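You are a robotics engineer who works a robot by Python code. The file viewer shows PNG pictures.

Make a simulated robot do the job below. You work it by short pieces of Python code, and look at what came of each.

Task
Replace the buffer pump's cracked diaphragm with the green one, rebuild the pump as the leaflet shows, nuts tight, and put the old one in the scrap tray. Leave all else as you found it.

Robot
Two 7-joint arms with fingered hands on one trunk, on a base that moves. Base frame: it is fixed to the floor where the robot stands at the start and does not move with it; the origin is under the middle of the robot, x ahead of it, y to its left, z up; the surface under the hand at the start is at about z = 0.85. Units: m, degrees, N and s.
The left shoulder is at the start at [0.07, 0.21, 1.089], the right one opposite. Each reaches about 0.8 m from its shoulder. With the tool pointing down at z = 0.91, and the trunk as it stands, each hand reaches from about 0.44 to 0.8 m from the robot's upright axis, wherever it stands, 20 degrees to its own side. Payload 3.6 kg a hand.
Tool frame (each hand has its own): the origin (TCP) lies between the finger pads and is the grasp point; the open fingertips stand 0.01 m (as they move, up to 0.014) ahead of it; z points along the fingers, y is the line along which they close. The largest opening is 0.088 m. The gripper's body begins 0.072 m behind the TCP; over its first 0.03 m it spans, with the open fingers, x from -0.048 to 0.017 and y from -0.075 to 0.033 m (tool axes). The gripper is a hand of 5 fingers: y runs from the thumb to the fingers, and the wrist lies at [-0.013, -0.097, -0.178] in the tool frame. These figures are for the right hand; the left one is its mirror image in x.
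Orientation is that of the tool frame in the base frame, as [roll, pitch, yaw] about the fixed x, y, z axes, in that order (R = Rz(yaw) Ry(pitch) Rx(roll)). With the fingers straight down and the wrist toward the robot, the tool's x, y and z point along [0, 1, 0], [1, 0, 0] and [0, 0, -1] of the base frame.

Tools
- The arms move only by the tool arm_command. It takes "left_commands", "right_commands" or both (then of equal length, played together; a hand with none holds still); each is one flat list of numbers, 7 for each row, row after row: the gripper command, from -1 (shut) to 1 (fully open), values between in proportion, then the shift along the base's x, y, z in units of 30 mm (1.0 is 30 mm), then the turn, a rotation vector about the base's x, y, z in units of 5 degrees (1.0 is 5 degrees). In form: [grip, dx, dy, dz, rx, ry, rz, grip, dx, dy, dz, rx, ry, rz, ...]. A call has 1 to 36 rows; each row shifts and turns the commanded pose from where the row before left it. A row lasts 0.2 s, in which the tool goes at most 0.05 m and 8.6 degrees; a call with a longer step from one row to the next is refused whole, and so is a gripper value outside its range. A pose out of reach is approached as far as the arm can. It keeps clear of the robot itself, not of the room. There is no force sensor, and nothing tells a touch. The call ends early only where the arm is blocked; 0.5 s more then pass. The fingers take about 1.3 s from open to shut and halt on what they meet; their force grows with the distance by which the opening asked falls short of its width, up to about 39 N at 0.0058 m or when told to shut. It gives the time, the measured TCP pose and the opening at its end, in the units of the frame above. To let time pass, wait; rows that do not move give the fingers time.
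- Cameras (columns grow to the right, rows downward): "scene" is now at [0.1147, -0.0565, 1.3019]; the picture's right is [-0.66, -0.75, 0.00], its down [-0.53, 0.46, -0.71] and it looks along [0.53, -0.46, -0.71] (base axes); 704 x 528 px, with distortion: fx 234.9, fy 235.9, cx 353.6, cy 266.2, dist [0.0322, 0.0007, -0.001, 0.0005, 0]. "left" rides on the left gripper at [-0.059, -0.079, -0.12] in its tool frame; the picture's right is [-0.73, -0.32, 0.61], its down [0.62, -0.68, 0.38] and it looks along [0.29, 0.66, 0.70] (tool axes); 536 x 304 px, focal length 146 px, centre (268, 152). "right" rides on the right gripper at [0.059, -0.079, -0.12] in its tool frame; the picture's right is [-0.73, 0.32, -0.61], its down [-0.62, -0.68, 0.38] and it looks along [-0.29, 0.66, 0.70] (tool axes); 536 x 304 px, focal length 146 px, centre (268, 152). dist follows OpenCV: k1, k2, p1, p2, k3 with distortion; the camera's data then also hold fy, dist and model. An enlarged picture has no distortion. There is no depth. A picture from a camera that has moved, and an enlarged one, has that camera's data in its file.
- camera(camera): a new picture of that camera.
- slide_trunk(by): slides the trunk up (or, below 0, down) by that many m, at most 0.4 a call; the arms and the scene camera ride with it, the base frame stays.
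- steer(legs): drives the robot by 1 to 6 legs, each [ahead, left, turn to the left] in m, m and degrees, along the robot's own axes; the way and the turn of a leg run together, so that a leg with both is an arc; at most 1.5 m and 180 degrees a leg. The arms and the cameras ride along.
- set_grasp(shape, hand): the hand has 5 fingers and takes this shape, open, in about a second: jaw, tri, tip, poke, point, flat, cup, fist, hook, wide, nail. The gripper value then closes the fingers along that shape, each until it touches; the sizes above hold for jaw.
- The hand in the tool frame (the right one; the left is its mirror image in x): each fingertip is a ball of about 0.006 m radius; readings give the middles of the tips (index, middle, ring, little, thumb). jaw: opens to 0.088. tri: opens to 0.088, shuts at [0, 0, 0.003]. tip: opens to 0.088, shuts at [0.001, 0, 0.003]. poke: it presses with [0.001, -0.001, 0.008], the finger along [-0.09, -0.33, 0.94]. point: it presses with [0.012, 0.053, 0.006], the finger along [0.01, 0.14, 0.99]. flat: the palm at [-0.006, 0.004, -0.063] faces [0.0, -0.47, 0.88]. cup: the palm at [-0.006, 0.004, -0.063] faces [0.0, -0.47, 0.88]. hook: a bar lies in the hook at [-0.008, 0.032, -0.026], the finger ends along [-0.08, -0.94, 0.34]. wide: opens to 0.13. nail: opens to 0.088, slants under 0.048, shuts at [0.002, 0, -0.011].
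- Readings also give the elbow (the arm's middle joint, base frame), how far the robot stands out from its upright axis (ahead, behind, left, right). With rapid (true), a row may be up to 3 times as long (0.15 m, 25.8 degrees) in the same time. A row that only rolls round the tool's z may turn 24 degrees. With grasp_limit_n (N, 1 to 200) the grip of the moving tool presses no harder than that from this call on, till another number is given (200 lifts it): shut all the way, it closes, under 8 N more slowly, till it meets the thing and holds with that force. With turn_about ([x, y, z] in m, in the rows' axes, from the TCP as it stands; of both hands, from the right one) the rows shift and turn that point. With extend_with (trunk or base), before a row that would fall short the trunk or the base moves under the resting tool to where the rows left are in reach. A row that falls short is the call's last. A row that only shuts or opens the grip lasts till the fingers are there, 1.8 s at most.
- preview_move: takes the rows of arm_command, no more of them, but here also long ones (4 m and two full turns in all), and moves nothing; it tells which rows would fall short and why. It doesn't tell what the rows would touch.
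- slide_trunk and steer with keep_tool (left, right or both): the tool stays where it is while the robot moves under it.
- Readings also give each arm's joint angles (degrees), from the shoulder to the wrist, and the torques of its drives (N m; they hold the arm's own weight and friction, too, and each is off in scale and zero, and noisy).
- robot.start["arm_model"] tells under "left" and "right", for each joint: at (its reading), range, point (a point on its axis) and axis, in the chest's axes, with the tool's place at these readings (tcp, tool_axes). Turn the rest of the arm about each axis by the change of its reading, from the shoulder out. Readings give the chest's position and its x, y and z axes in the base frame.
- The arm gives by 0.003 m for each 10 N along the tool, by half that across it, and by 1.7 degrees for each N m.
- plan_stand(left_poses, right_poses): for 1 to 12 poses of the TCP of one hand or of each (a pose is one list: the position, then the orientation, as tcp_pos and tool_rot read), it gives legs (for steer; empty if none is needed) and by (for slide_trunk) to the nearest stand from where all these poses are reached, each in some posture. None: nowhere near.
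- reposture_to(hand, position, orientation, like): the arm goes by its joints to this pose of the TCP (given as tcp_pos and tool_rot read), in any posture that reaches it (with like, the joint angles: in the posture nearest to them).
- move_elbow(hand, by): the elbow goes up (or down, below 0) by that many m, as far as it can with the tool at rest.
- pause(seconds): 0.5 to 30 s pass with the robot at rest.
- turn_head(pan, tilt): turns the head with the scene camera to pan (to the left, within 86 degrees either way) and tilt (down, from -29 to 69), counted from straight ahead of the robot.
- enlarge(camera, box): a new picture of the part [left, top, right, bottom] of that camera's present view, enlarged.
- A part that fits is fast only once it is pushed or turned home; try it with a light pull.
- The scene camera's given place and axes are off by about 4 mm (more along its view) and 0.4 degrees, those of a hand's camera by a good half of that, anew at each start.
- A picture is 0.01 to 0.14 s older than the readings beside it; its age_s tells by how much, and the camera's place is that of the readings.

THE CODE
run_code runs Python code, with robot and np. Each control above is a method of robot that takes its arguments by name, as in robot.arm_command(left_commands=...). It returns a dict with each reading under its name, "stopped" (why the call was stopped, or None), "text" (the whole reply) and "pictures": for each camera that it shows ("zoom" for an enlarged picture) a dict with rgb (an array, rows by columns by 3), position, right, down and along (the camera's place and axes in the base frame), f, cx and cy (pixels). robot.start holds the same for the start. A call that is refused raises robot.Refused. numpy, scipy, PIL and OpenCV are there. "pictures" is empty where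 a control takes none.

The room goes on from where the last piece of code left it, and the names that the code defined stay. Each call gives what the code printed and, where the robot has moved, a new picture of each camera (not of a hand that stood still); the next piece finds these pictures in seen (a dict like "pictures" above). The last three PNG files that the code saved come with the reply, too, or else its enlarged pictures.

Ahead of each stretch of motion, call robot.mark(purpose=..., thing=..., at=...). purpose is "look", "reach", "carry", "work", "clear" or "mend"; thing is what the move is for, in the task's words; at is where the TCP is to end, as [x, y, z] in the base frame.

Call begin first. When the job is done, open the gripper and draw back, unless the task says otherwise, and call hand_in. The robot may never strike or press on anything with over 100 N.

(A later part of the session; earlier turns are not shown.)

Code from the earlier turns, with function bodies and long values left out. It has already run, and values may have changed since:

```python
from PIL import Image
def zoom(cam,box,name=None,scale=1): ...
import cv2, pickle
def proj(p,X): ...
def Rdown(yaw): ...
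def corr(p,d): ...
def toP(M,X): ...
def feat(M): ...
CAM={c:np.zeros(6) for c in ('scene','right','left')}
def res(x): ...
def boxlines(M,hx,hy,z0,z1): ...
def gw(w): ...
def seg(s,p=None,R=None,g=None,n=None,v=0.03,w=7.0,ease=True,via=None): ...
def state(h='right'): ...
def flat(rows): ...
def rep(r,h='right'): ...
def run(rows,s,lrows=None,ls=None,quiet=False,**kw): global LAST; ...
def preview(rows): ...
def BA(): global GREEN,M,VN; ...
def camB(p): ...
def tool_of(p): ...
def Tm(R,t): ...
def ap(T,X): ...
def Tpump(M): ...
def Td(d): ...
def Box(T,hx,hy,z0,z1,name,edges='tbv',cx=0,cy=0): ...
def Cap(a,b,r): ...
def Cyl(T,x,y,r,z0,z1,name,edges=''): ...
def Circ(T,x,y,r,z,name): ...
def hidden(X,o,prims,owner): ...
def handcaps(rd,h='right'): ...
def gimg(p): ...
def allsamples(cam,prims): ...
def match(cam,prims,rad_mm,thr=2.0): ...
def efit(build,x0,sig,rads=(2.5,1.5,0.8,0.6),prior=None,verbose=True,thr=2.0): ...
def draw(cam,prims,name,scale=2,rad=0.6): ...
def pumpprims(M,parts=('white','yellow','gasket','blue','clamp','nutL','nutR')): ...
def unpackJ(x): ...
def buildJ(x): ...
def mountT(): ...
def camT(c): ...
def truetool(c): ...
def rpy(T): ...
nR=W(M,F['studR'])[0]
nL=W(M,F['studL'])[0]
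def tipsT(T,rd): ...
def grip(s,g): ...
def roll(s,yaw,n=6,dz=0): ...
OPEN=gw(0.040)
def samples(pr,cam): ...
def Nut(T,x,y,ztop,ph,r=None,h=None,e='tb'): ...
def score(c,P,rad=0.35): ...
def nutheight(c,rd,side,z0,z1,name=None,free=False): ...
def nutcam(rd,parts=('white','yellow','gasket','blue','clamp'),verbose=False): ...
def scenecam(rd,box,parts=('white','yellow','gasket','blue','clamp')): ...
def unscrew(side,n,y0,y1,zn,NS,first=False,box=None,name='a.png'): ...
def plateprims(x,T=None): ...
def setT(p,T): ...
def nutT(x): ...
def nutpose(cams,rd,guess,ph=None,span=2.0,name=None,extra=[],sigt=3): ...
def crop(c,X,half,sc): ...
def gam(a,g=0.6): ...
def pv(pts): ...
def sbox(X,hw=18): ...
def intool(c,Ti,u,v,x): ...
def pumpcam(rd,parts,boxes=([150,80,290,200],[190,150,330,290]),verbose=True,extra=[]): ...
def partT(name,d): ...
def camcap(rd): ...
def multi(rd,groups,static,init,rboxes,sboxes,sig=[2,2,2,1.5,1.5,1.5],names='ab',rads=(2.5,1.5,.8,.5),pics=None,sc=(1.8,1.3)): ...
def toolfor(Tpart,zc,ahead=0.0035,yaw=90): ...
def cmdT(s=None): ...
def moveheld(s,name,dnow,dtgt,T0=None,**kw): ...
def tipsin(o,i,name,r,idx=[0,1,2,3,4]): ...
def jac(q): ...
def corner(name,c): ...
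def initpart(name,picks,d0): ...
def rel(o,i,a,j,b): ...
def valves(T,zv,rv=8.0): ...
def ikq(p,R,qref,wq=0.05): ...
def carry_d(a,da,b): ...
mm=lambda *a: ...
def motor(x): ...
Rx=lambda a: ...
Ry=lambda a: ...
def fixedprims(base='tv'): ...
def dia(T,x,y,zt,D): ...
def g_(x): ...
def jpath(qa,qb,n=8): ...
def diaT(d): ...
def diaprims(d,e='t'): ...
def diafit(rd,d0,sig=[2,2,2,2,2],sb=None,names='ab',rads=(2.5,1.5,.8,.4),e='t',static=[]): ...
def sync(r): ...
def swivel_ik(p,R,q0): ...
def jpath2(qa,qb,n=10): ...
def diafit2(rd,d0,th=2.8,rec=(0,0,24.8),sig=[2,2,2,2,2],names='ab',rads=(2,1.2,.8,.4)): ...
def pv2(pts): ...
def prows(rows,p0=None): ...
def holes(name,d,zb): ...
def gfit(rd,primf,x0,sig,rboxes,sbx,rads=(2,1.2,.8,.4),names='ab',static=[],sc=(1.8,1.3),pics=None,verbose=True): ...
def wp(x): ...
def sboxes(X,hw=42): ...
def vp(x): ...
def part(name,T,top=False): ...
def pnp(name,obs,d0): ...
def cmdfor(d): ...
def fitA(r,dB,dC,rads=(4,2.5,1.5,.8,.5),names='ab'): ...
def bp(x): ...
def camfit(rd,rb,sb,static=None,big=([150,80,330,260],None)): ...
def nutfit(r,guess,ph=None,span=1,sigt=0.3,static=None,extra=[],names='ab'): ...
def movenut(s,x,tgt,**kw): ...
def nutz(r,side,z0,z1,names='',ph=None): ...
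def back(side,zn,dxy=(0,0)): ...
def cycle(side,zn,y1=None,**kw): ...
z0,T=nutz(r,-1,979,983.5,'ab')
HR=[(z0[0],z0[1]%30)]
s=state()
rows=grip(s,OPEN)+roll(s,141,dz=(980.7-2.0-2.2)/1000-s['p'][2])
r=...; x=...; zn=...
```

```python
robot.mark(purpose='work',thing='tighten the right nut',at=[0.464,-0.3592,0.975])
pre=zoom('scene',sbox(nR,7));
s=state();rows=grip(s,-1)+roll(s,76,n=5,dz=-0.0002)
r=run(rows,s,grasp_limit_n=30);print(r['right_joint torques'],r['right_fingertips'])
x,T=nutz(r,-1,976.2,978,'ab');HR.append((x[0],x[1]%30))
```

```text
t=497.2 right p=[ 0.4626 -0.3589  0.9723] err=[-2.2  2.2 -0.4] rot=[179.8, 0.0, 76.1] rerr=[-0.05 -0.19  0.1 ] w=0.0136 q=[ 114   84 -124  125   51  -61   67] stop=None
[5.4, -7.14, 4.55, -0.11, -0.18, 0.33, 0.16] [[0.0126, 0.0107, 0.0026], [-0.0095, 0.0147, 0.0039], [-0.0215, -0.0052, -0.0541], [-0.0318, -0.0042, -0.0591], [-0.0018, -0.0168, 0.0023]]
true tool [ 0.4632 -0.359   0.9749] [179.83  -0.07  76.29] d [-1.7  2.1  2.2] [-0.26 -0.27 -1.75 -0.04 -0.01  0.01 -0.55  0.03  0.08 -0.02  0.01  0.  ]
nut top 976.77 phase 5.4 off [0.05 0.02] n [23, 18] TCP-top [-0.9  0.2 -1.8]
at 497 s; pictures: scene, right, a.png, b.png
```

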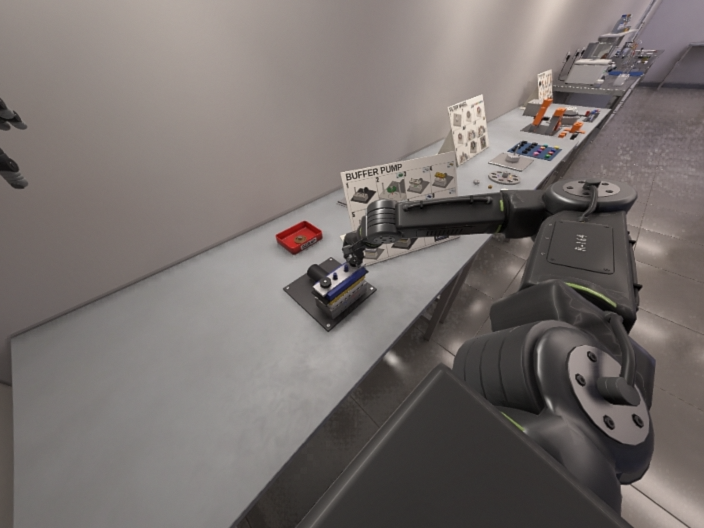

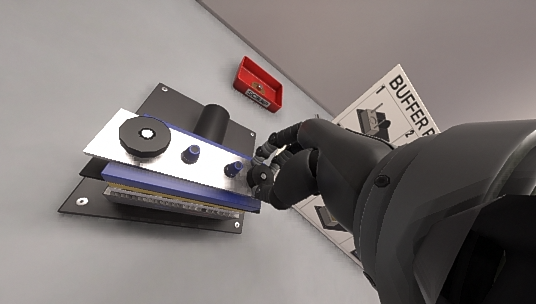

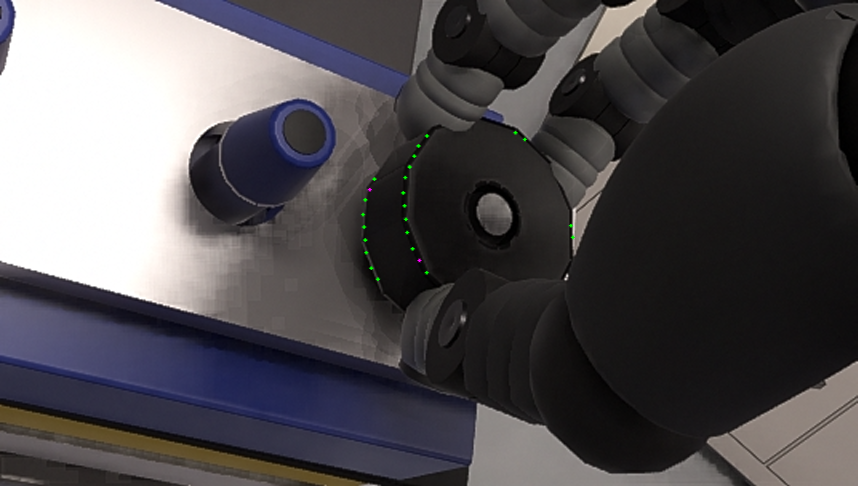

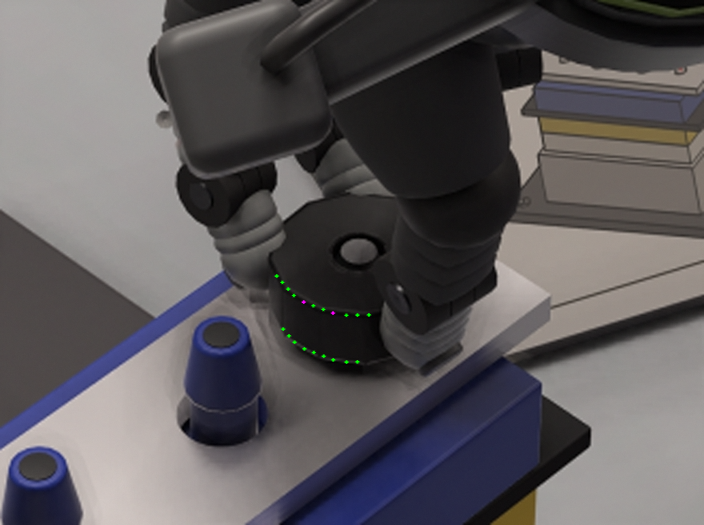

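```python
s=state();rows=roll(s,52,n=2)
r=run(rows,s);print(r['right_joint torques'],r['right_fingertips'])
x,T=nutz(r,-1,976.2,978,'ab');HR.append((x[0],x[1]%30))
```

```text
t=498.3 right p=[ 0.4621 -0.363   0.9731] err=[-2.7 -1.9  0.4] rot=[179.9, 0.1, 52.1] rerr=[-0.14 -0.02  0.1 ] w=0.0148 q=[ 111   76 -122  126   49  -78   95] stop=None
[6.89, -9.91, 5.35, 1.66, -0.18, 1.42, 0.36] [[0.0084, 0.0148, 0.0029], [-0.0069, 0.0128, 0.0034], [-0.0215, -0.0052, -0.0541], [-0.0318, -0.0042, -0.0591], [0.0034, -0.0178, 0.0024]]
true tool [ 0.4624 -0.3618  0.9741] [179.95   0.09  52.1 ] d [-2.5 -0.7  1.4] [ 0.81 -0.04 -0.01  0.03  0.01  0.   -0.63  0.02 -0.02 -0.02  0.01 -0.02]
nut top 977.21 phase 20.4 off [0.17 0.19] n [31, 18] TCP-top [-1.7 -2.6 -3.1]
at 498 s; pictures: scene, right, a.png, b.png
```

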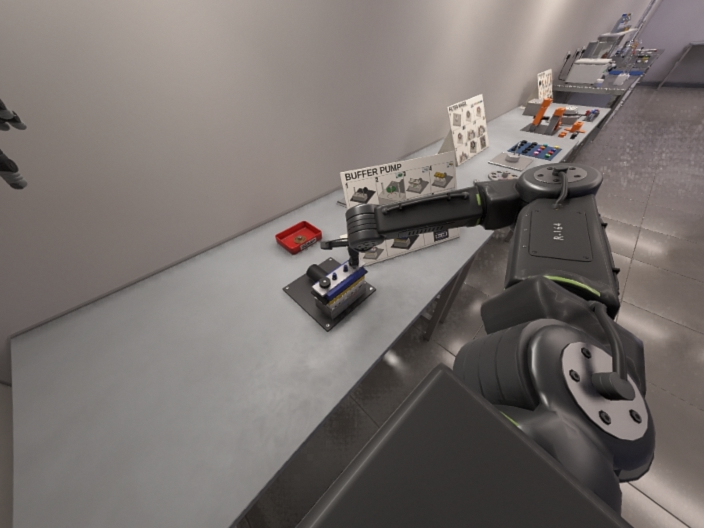

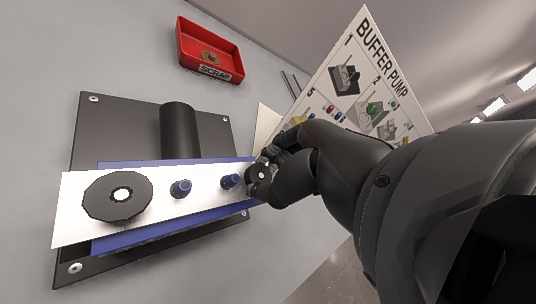

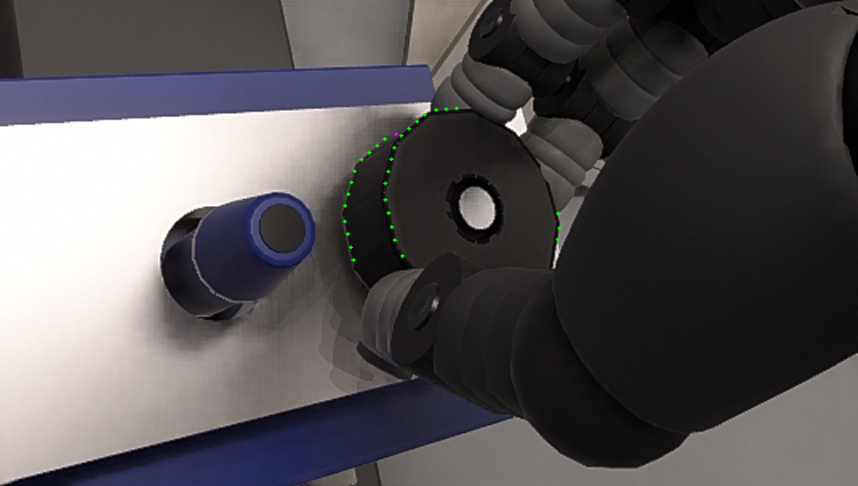

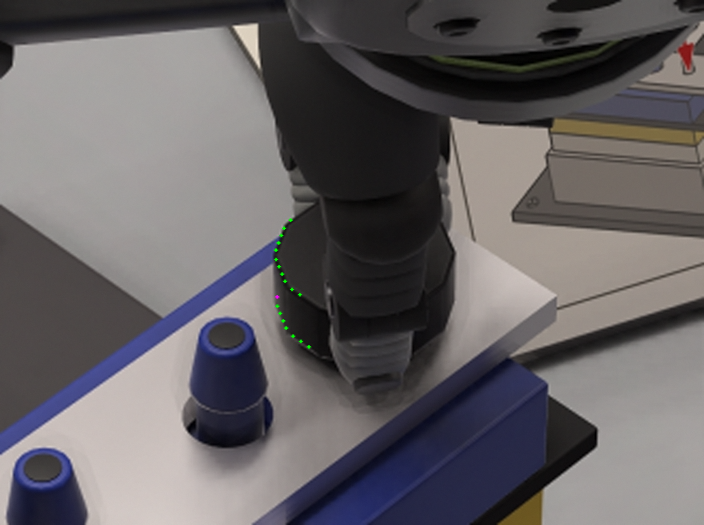

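```python
import glob,os
fs=sorted(glob.glob('**/*zoom*.png',recursive=True),key=os.path.getmtime);print(os.getcwd(),len(fs),fs[-12:])
if fs:
    im=Image.open(fs[-1]);print(im.info)
print({k:(v if k!='rgb' else v.shape) for k,v in pre.items()})
```

```text
/workdir/runs/start0 666 ['pics/724_zoom.png', 'pics/980_zoom.png', 'pics/1046_zoom.png', 'pics/545_zoom.png', 'pics/797_zoom.png', 'pics/463_zoom.png', 'pics/833_zoom.png', 'pics/723_zoom.png', 'pics/149_zoom.png', 'pics/331_zoom.png', 'pics/640_zoom.png', 'pics/031_zoom.png']
{}
{'position': array([ 0.1156, -0.0559,  1.4108]), 'right': array([-0.6583, -0.7528,  0.0008]), 'down': array([-0.5315,  0.4641, -0.7087]), 'along': array([ 0.5331, -0.4669, -0.7056]), 'f': 3867.3, 'cx': 345.5, 'cy': 363.4, 'age_s': 0.024, 'rgb': (525, 704, 3)}
at 498 s; pictures: none, as the robot has not moved
```

```python
def rect(c,N,z,R=19,ppm=14):
    n=2*R*ppm;u=(np.arange(n)+0.5)/ppm-R
    X=np.stack([N[0]*1000-u[:,None]+0*u[None,:],N[1]*1000-u[None,:]+0*u[:,None],np.full((n,n),z)],-1).reshape(-1,3)/1000
    uv=proj(c,X).reshape(n,n,2).astype(np.float32)-0.5
    im=cv2.remap(np.ascontiguousarray(c['rgb']),uv[...,0],uv[...,1],cv2.INTER_CUBIC)
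    return (255*(np.clip(im/255*2.2,0,1))**0.7).astype(np.uint8)
def nutpics(r,side,z=977.1):
    N=nL if side>0 else nR
    c,T=camfit(r,[[235,155,285,200]],[sbox(N,7)],big=([130,60,400,300],None))
    return [rect(ci,N,z) for ci in c]
A=nutpics(r,-1)
cpre=corr(pre,CAM['scene']+np.array([-0.56,0.12,0.3,-0.01,0.01,0.02]))
Image.fromarray(np.hstack([rect(cpre,nR,977.3)]+A)).save('a.png')
```

```text
true tool [ 0.4624 -0.3618  0.9741] [179.95   0.09  52.1 ] d [-2.5 -0.7  1.4] [ 0.82 -0.04 -0.01  0.03  0.    0.   -0.63  0.02 -0.01 -0.02  0.01 -0.02]
at 498 s; pictures: a.png
```

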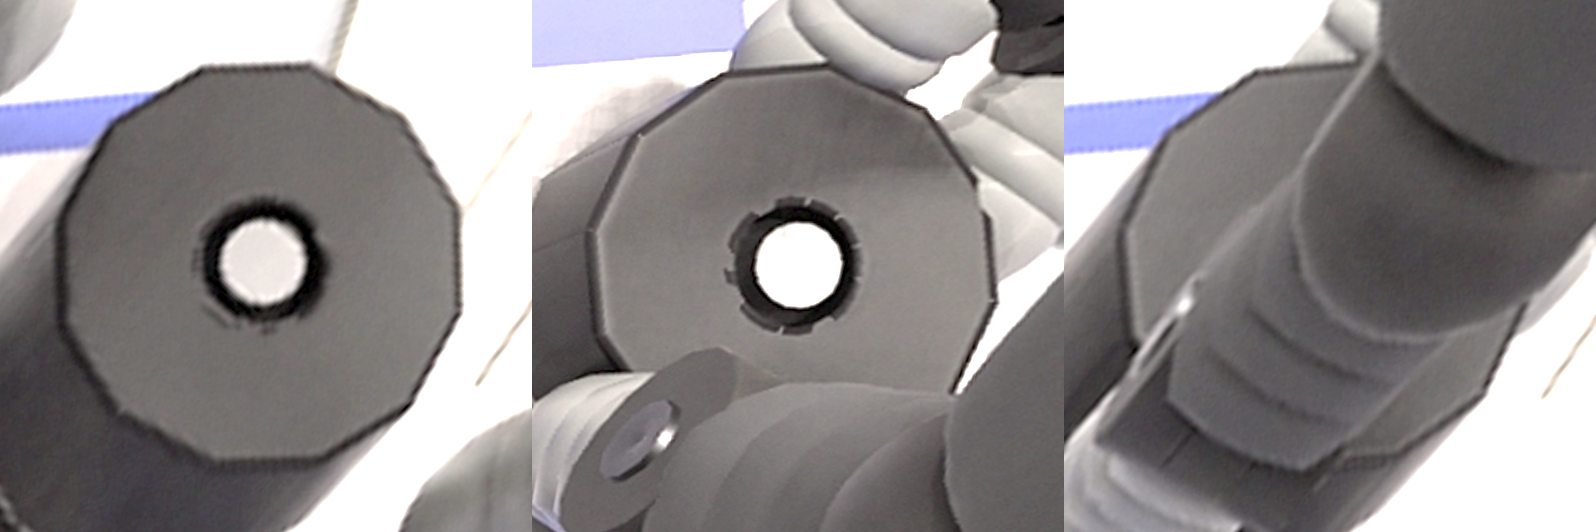

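```python
s=state();rows=roll(s,37,n=2)
print(robot.preview_move(right_commands=flat(rows))['text'][:80])
r=run(rows,s);print(r['right_joint torques'],r['right_fingertips'])
B=nutpics(r,-1)
Image.fromarray(np.hstack([A[0],B[0]])).save('a.png')
```

```text
every row is in reach
right fingertips at the last pose, as now bent (base frame
t=499.3 right p=[ 0.4628 -0.3612  0.9745] err=[-2.  -0.1  1.8] rot=[-180.0, 0.5, 37.3] rerr=[-0.3  0.4  0.3] w=0.0144 q=[ 124   66 -139  123   56  -81  114] stop=None
[7.44, -8.92, 5.02, -0.87, -0.58, 0.61, 0.42] [[0.0089, 0.0141, 0.0026], [-0.0066, 0.0142, 0.0038], [-0.0215, -0.0052, -0.0541], [-0.0318, -0.0042, -0.0591], [-0.003, -0.0168, 0.0025]]
true tool [ 0.4633 -0.3602  0.9742] [-179.98    0.36   37.42] d [-1.6  0.9  1.4] [-0.19  0.25 -0.59 -0.01 -0.01  0.01 -0.75 -0.02 -0.08 -0.02  0.01 -0.01]
at 499 s; pictures: scene, right, a.png
```

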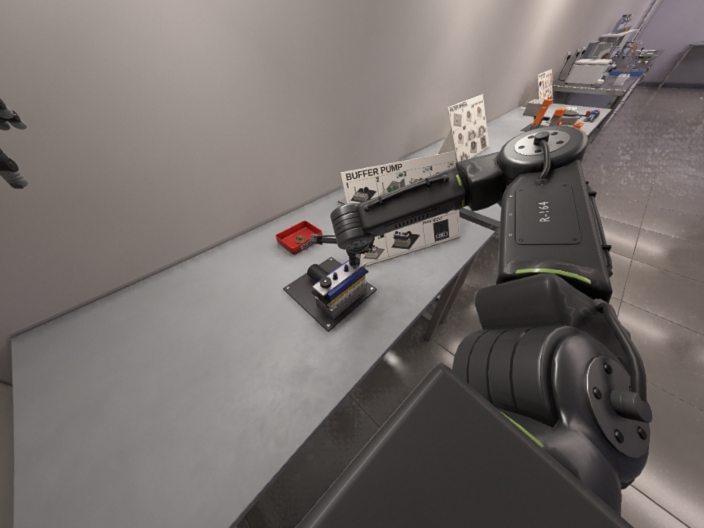

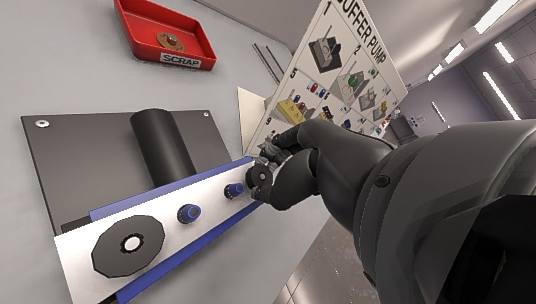

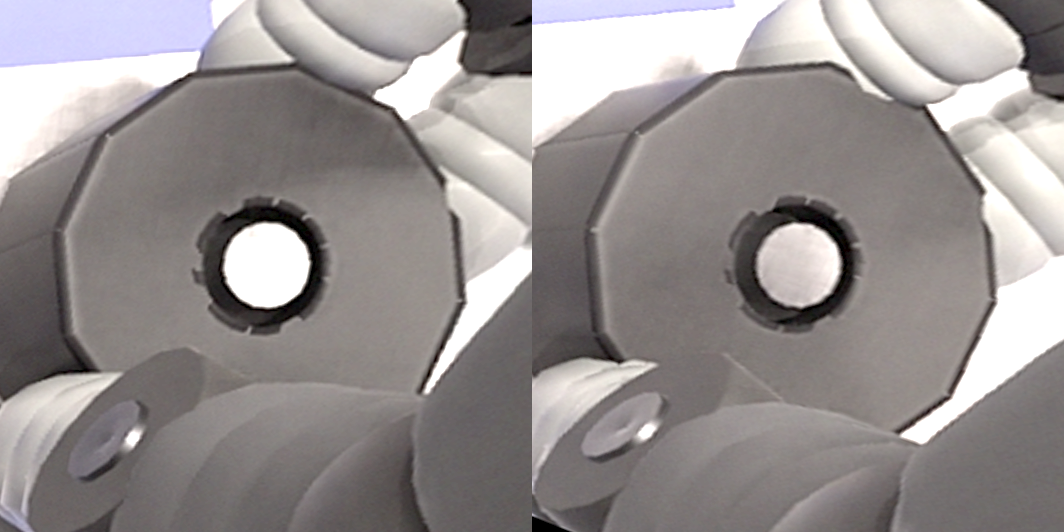

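```python
fs=sorted(glob.glob('pics/*'),key=lambda f:int(os.path.basename(f).split('_')[0]));print(len(fs),[os.path.basename(f) for f in fs[:110]])
```

```text
2352 ['000_scene.png', '000_left.json', '000_left.png', '000_scene.json', '000_right.png', '000_right.json', '001_scene.png', '001_right.png', '001_right.json', '001_left.png', '001_left.json', '001_scene.json', '002_zoom.json', '002_zoom.png', '003_zoom.json', '003_zoom.png', '004_zoom.png', '004_zoom.json', '005_zoom.png', '005_zoom.json', '006_zoom.json', '006_zoom.png', '007_zoom.json', '007_zoom.png', '008_zoom.png', '008_zoom.json', '009_zoom.png', '009_zoom.json', '010_zoom.json', '010_zoom.png', '011_zoom.png', '011_zoom.json', '012_zoom.json', '012_zoom.png', '013_zoom.json', '013_zoom.png', '014_zoom.json', '014_zoom.png', '015_zoom.json', '015_zoom.png', '016_zoom.json', '016_zoom.png', '020_scene.png', '020_scene.json', '020_left.png', '020_left.json', '020_right.json', '020_right.png', '023_scene.png', '023_right.png', '023_left.json', '023_left.png', '023_scene.json', '023_right.json', '024_right.png', '024_right.json', '025_zoom.json', '025_zoom.png', '026_zoom.json', '026_zoom.png', '027_zoom.json', '027_zoom.png', '029_zoom.png', '029_zoom.json', '030_zoom.json', '030_zoom.png', '031_zoom.json', '031_zoom.png', '032_zoom.json', '032_zoom.png', '033_scene.png', '033_right.png', '033_right.json', '033_left.png', '033_left.json', '033_scene.json', '034_zoom.json', '034_zoom.png', '035_zoom.png', '035_zoom.json', '037_zoom.png', '037_zoom.json', '038_zoom.json', '038_zoom.png', '039_right.json', '039_scene.png', '039_right.png', '039_left.json', '039_scene.json', '039_left.png', '041_scene.json', '041_scene.png', '041_right.json', '041_left.json', '041_left.png', '041_right.png', '043_zoom.json', '043_zoom.png',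 '044_zoom.png', '044_zoom.json', '045_left.json', '045_left.png', '045_scene.png', '045_right.json', '045_scene.json', '045_right.png', '047_zoom.json', '047_zoom.png', '048_zoom.json', '048_zoom.png']
at 499 s; pictures: none, as the robot has not moved
```

```python
import json
zs=[f for f in fs if f.endswith('zoom.png')][:42]
print(json.load(open(zs[20].replace('.png','.json'))))
tiles=[]
for f in zs:
    im=Image.open(f).convert('RGB');im.thumbnail((250,170));t=Image.new('RGB',(250,170));t.paste(im,(0,0));a=np.array(t);cv2.putText(a,os.path.basename(f)[:3],(3,18),0,0.6,(255,255,0),2);tiles.append(a)
Image.fromarray(np.vstack([np.hstack(tiles[i:i+6]) for i in range(0,42,6)])).save('a.png')
```

```text
{'position': [0.4185, -0.2806, 1.1718], 'right': [-0.188, -0.774, 0.6045], 'down': [-0.9235, -0.0703, -0.3772], 'along': [0.3345, -0.6292, -0.7016], 'f': 274.8, 'cx': 489.4, 'cy': 97.6, 'age_s': 0.032}
at 499 s; pictures: a.png
```

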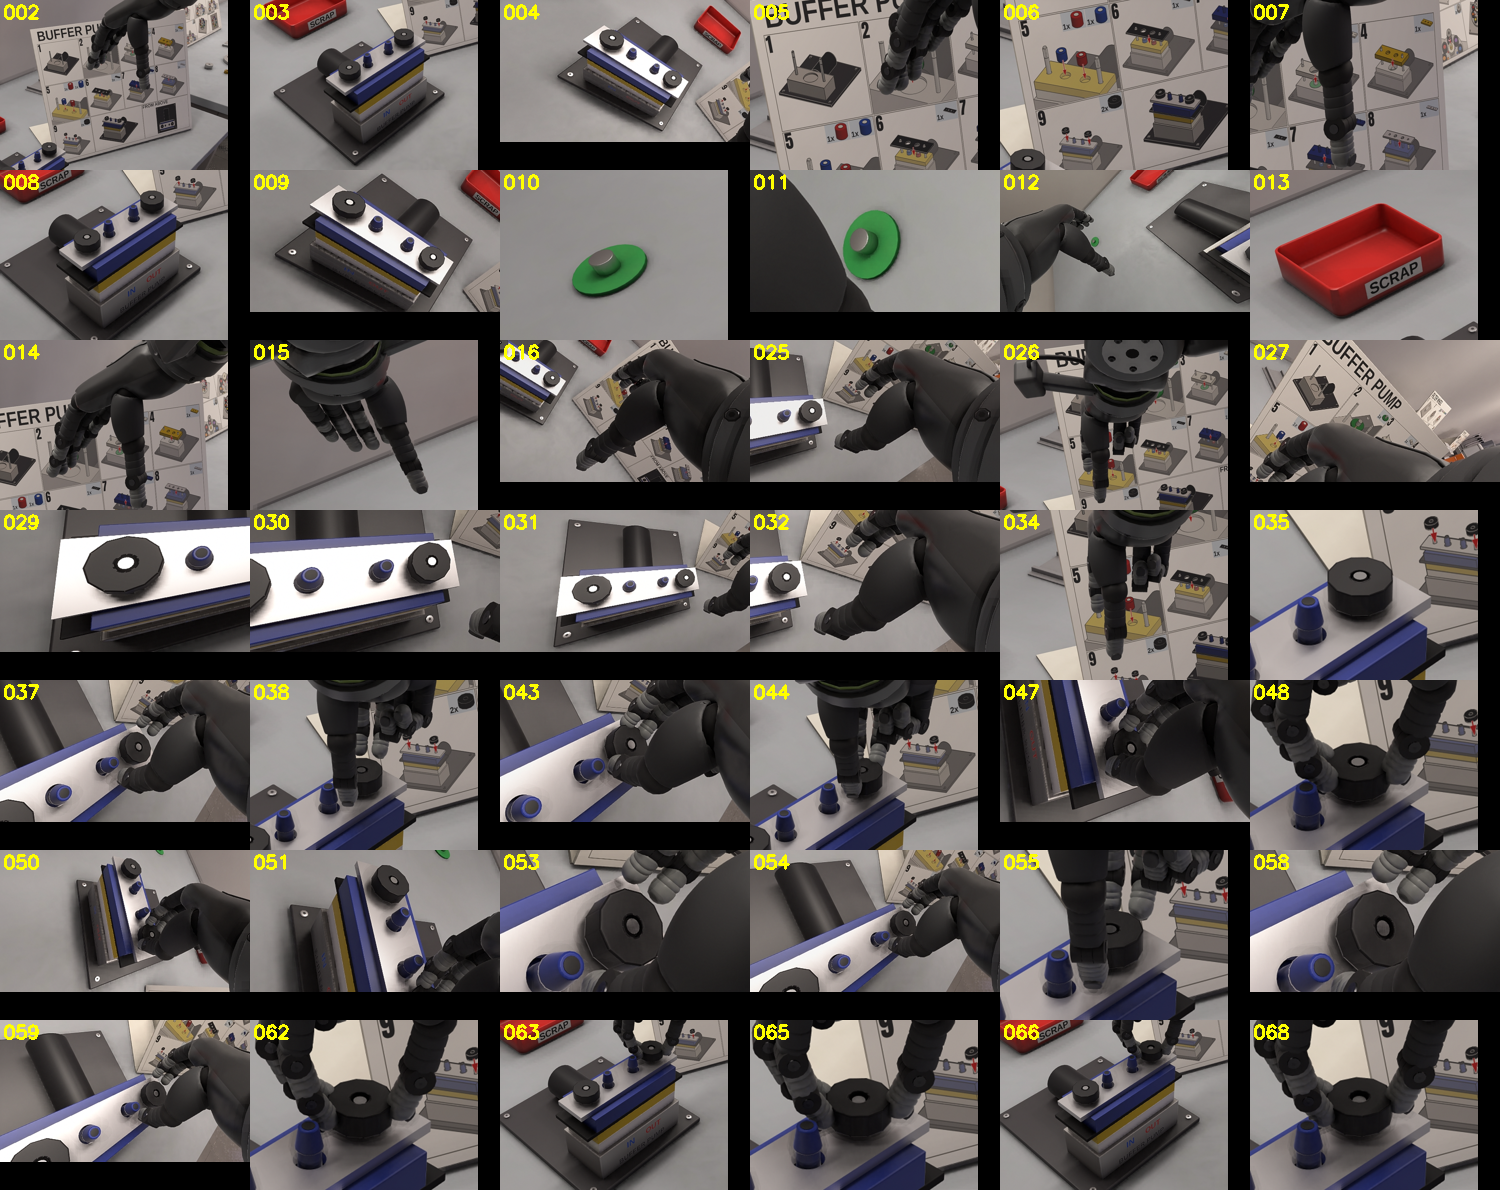

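```python
import inspect
s=state(); print(s)
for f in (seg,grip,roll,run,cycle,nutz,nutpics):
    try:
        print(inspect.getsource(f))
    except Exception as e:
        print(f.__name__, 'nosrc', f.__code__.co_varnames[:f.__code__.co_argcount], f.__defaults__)
print(OPEN, gw)
```

```text
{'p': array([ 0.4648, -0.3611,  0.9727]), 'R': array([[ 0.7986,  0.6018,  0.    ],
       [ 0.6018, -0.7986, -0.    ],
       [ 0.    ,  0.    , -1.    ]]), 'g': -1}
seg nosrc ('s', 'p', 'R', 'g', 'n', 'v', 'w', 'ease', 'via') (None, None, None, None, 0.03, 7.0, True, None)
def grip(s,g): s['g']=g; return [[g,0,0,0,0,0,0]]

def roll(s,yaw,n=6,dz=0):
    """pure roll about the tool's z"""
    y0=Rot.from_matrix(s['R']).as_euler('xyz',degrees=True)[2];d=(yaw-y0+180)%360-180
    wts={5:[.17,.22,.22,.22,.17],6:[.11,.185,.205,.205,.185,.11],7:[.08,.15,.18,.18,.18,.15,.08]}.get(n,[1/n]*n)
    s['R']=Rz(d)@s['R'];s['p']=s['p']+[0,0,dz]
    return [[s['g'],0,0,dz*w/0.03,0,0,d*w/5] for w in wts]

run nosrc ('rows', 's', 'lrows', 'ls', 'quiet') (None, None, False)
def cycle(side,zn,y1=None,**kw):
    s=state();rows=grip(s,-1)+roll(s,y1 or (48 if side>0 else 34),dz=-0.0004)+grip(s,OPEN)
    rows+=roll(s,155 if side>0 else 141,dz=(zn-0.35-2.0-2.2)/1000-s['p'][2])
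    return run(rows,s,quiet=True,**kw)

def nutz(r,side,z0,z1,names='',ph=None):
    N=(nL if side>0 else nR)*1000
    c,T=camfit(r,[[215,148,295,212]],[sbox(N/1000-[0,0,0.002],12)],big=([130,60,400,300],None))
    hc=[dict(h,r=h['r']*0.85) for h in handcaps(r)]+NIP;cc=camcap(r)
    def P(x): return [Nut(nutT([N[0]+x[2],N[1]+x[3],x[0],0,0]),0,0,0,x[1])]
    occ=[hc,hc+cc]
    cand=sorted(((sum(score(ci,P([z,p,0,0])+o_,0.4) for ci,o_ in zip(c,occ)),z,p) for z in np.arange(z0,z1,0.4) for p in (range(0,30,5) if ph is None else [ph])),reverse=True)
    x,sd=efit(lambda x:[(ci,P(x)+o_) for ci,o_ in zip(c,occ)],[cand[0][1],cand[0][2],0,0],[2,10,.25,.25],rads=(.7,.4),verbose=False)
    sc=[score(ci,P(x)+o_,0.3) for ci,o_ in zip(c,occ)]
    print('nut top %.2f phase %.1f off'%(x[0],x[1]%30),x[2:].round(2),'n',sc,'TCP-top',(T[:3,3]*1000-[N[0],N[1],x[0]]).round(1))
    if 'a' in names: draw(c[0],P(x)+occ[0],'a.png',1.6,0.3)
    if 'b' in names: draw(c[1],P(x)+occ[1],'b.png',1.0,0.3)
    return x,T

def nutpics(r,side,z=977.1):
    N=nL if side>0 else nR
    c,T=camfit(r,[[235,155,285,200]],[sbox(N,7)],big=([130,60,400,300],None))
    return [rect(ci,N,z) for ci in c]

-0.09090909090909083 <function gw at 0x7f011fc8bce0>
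at 499 s; pictures: none, as the robot has not moved
```

```python
import json,os
from PIL import Image
def loadpic(n):
    d=json.load(open(n+'.json')); 
    c={k:(np.array(v) if isinstance(v,list) else v) for k,v in d.items()}
    c['rgb']=np.array(Image.open(n+'.png').convert('RGB')); return c
print([f for f in sorted(os.listdir('pics')) if f[:3] in('029','035','037','043')])
```

```text
['029_zoom.json', '029_zoom.png', '035_zoom.json', '035_zoom.png', '037_zoom.json', '037_zoom.png', '043_zoom.json', '043_zoom.png']
at 499 s; pictures: none, as the robot has not moved
```

```python
ims=[]
for n in ('029_zoom','035_zoom','037_zoom','043_zoom'):
    c=loadpic('pics/'+n); print(n,c['rgb'].shape,c['position'],c['f'])
    ims.append(cv2.resize(c['rgb'],(600,int(600*c['rgb'].shape[0]/c['rgb'].shape[1]))))
H=max(i.shape[0] for i in ims)
ims=[np.pad(i,((0,H-i.shape[0]),(0,0),(0,0))) for i in ims]
Image.fromarray(np.vstack([np.hstack(ims[:2]),np.hstack(ims[2:])])).save('a.png')
z1=zoom('right',[225,145,295,205]); z2=zoom('scene',sbox(nR,7))
Image.fromarray(np.hstack([cv2.resize(z1['rgb'],(700,600)),cv2.resize(z2['rgb'],(600,600))])).save('b.png')
```

```text
029_zoom (304, 536, 3) [ 0.4185 -0.2806  1.1718] 556.4
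035_zoom (525, 704, 3) [ 0.1149 -0.0583  1.3024] 3867.3
037_zoom (304, 536, 3) [ 0.468  -0.2583  1.1   ] 370.9
043_zoom (304, 536, 3) [ 0.4695 -0.258   1.0968] 494.6
at 499 s; pictures: a.png, b.png
```

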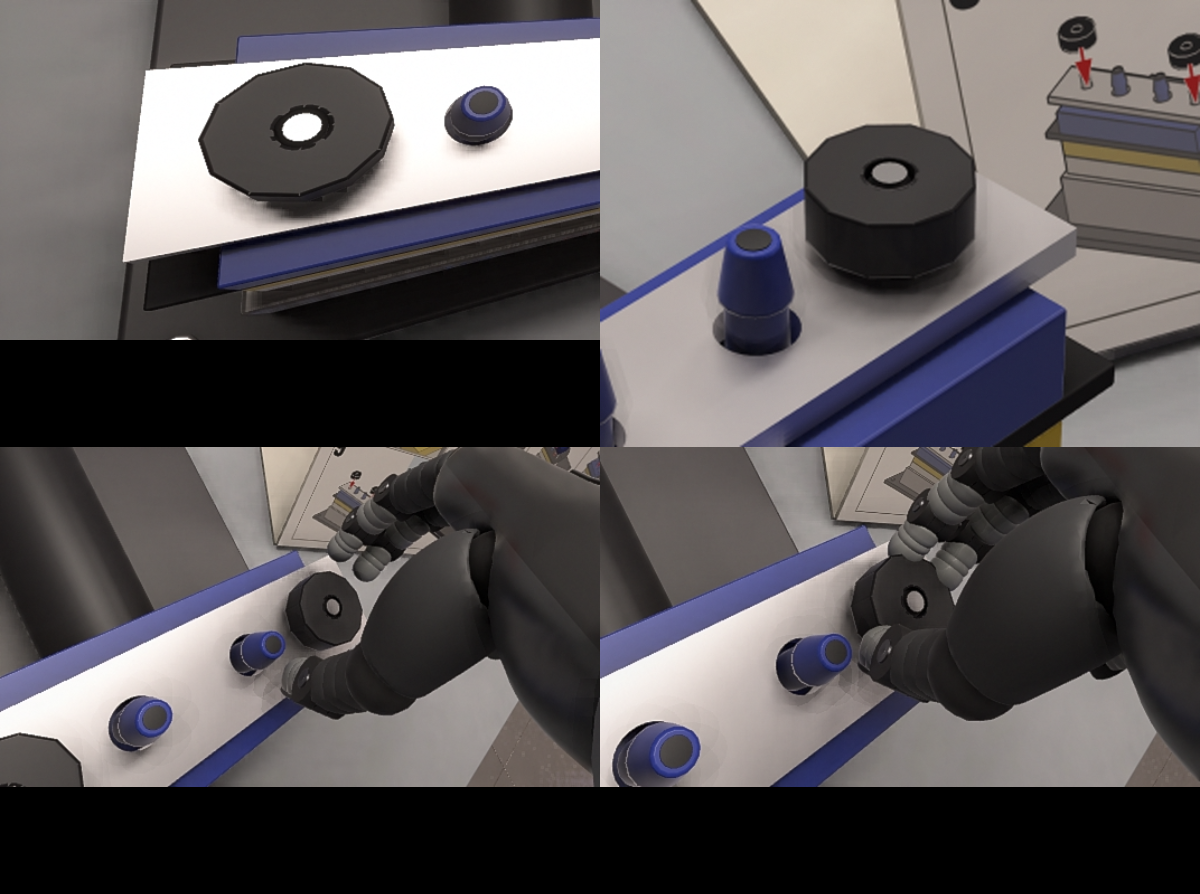

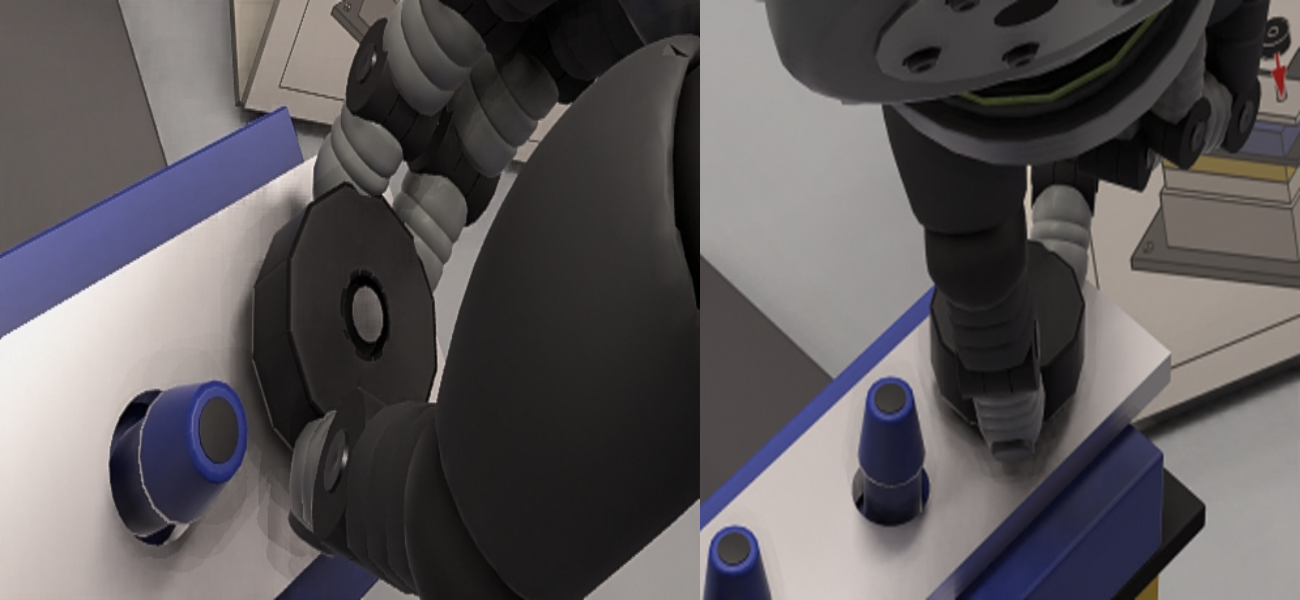

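```python
s=state()
rows=grip(s,OPEN)
p0=s['p'].copy()
rows+=seg(s,p=[p0[0],p0[1],1.005],n=3)
k=len(rows)
rows+=seg(s,p=[0.4557,-0.2589,1.005],R=Rdown(155),n=16,ease=False)
rows+=seg(s,p=[0.4557,-0.2589,0.973],n=4)
A=np.array(rows); print(A.round(2))
print(robot.preview_move(right_commands=flat(rows))['text'][:600])
```

```text
[[-0.09  0.    0.    0.    0.    0.    0.  ]
 [-0.09  0.    0.    0.31  0.    0.    0.  ]
 [-0.09  0.    0.    0.45  0.    0.    0.  ]
 [-0.09  0.   -0.    0.31  0.    0.    0.  ]
 [-0.09 -0.02  0.21  0.   -0.    0.    1.48]
 [-0.09 -0.02  0.21  0.   -0.    0.    1.48]
 [-0.09 -0.02  0.21  0.   -0.    0.    1.48]
 [-0.09 -0.02  0.21  0.   -0.    0.    1.48]
 [-0.09 -0.02  0.21  0.   -0.    0.    1.48]
 [-0.09 -0.02  0.21  0.   -0.    0.    1.48]
 [-0.09 -0.02  0.21  0.   -0.    0.    1.48]
 [-0.09 -0.02  0.21  0.   -0.    0.    1.48]
 [-0.09 -0.02  0.21  0.   -0.    0.    1.48]
 [-0.09 -0.02  0.21  0.   -0.    0.    1.48]
 [-0.09 -0.02  0.21  0.   -0.    0.    1.48]
 [-0.09 -0.02  0.21  0.   -0.    0.    1.48]
 [-0.09 -0.02  0.21  0.   -0.    0.    1.48]
 [-0.09 -0.02  0.21  0.   -0.    0.    1.48]
 [-0.09 -0.02  0.21  0.   -0.    0.    1.48]
 [-0.09 -0.02  0.21  0.   -0.    0.    1.48]
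 [-0.09 -0.    0.   -0.21  0.    0.    0.  ]
 [-0.09  0.    0.   -0.33  0.    0.    0.  ]
 [-0.09  0.    0.   -0.33  0.    0.    0.  ]
 [-0.09  0.    0.   -0.21  0.    0.    0.  ]]
every row is in reach
right fingertips at the last pose, as now bent (base frame): [[0.452, -0.24, 0.971], [0.466, -0.246, 0.971], [0.471, -0.269, 1.03], [0.48, -0.273, 1.034], [0.45, -0.273, 0.972]]
at 499 s; pictures: scene
```

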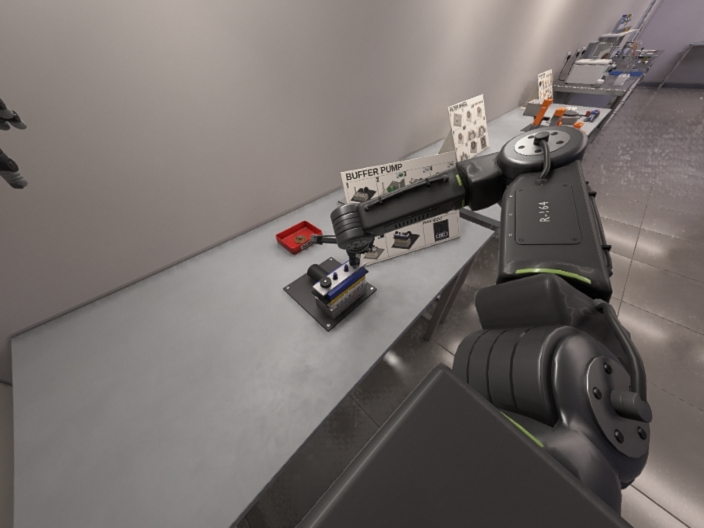

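```python
robot.mark(purpose='reach',thing='left nut',at=[0.4557,-0.2589,0.973])
r=run(rows,s)
x,T=nutz(r,+1,976.2,978,'ab')
pl0=nutpics(r,+1)
Image.fromarray(np.hstack(pl0)).save('c.png')
```

```text
t=505.3 right p=[ 0.4551 -0.2554  0.9748] err=[-0.6  3.5  1.8] rot=[179.8, 0.1, 155.0] rerr=[ 0.14 -0.18  0.  ] w=0.0408 q=[ 111   74 -122  113  114  -45  -39] stop=None
true tool [ 0.4546 -0.257   0.9754] [179.82   0.02 154.8 ] d [-1.1  1.9  2.4] [ 0.07 -0.4  -0.83 -0.01 -0.02 -0.05 -0.6   0.11  0.12 -0.01  0.01  0.  ]
nut top 977.39 phase 14.5 off [0.01 0.22] n [46, 67] TCP-top [-0.9 -0.8 -2. ]
true tool [ 0.4546 -0.257   0.9754] [179.81   0.02 154.8 ] d [-1.1  1.9  2.4] [ 0.07 -0.4  -0.84 -0.01 -0.02 -0.05 -0.6   0.11  0.11 -0.01  0.01  0.  ]
at 505 s; pictures: scene, right, a.png, b.png, c.png
```

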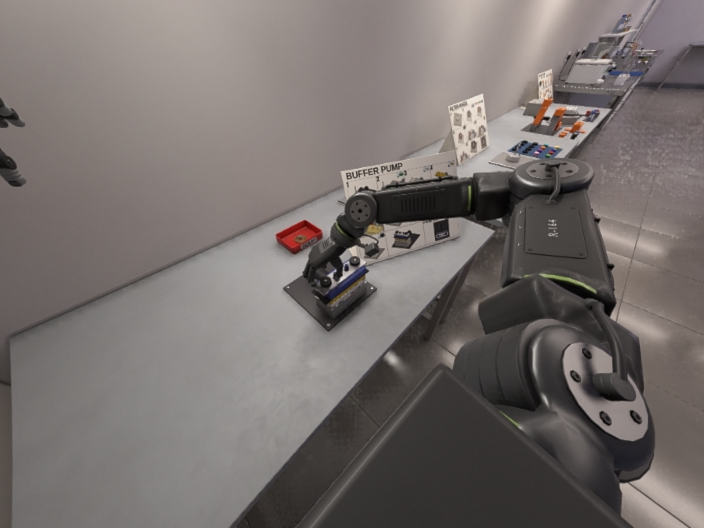

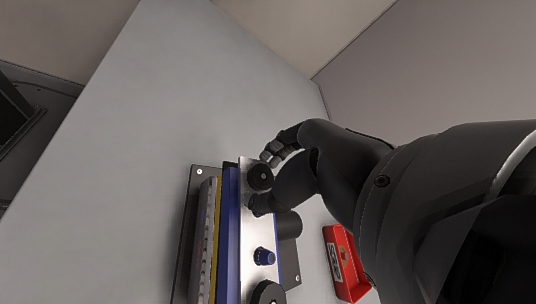

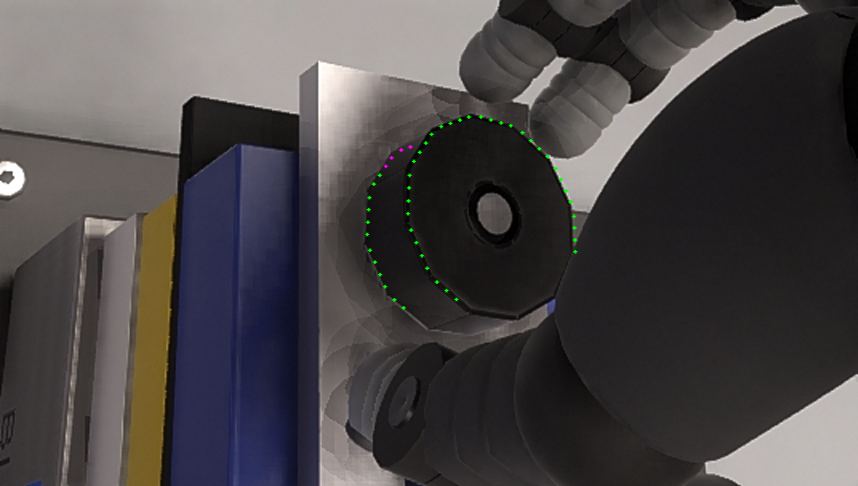

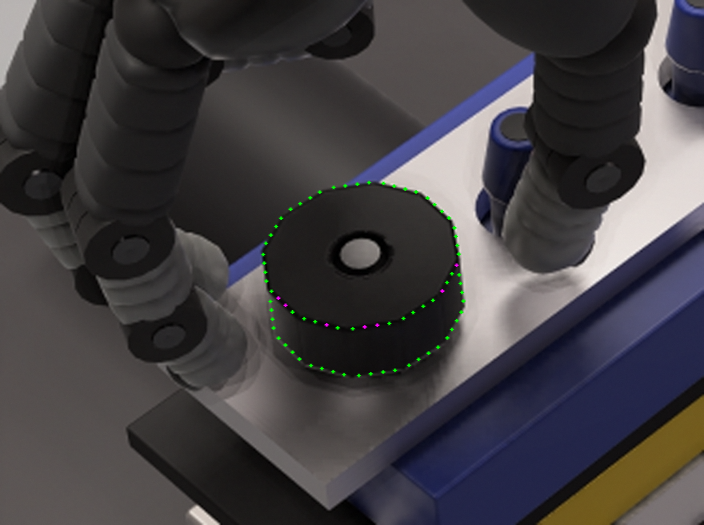

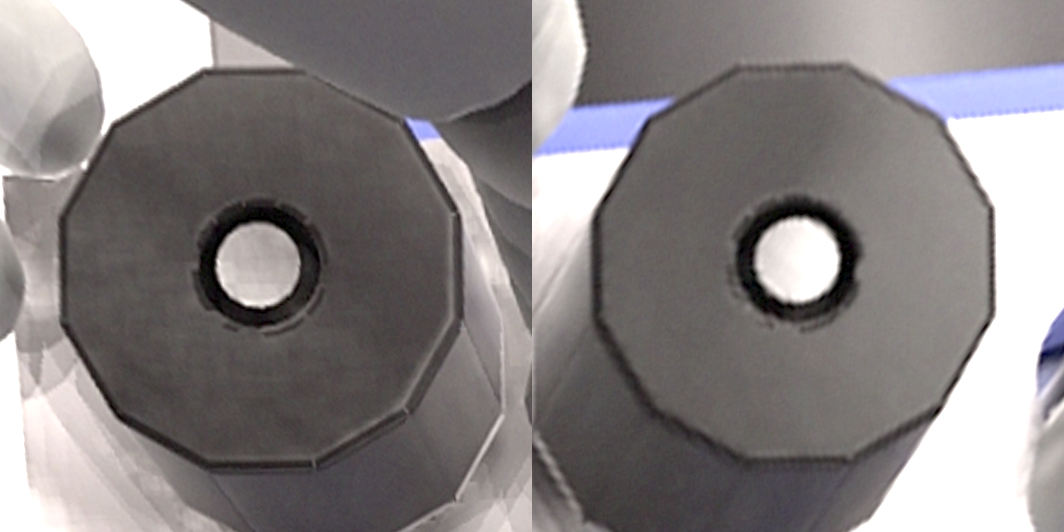

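```python
s=state()
robot.mark(purpose='work',thing='left nut',at=[0.4557,-0.2589,0.973])
rows=grip(s,-1)+roll(s,68,dz=-0.0003)
r=run(rows,s,grasp_limit_n=36)
print({k:np.round(v,1) for k,v in r.items() if 'torque' in k})
x1,T=nutz(r,+1,976.2,978,'ab')
pl1=nutpics(r,+1)
Image.fromarray(np.vstack([np.hstack(pl0),np.hstack(pl1)])).save('c.png')
```

```text
t=508.3 right p=[ 0.4554 -0.2526  0.9746] err=[-0.3  6.3  1.9] rot=[179.5, 0.0, 68.6] rerr=[-0.18 -0.46  0.6 ] w=0.0134 q=[ 109   65 -121  134   48  -77   98] stop=None
{'left_joint torques': array([12.3, -0.2,  5.4, -3.5, -0.5,  0.4,  0.3]), 'right_joint torques': array([ 7.4,  1.1,  2.9, -3.7, -0.6, -1.7, -0.2])}
true tool [ 0.4557 -0.2528  0.9748] [179.51   0.01  68.6 ] d [-0.   6.1  2.1] [ 1.34  0.74 -0.59 -0.05  0.05 -0.01 -0.54 -0.13 -0.04 -0.03  0.   -0.01]
nut top 976.58 phase 5.2 off [0.06 0.01] n [22, 17] TCP-top [ 0.2  3.4 -1.7]
true tool [ 0.4557 -0.2528  0.9748] [179.51   0.01  68.6 ] d [-0.   6.1  2.1] [ 1.34  0.74 -0.59 -0.05  0.05 -0.01 -0.54 -0.13 -0.03 -0.03  0.   -0.01]
at 508 s; pictures: scene, right, left, a.png, b.png, c.png
```

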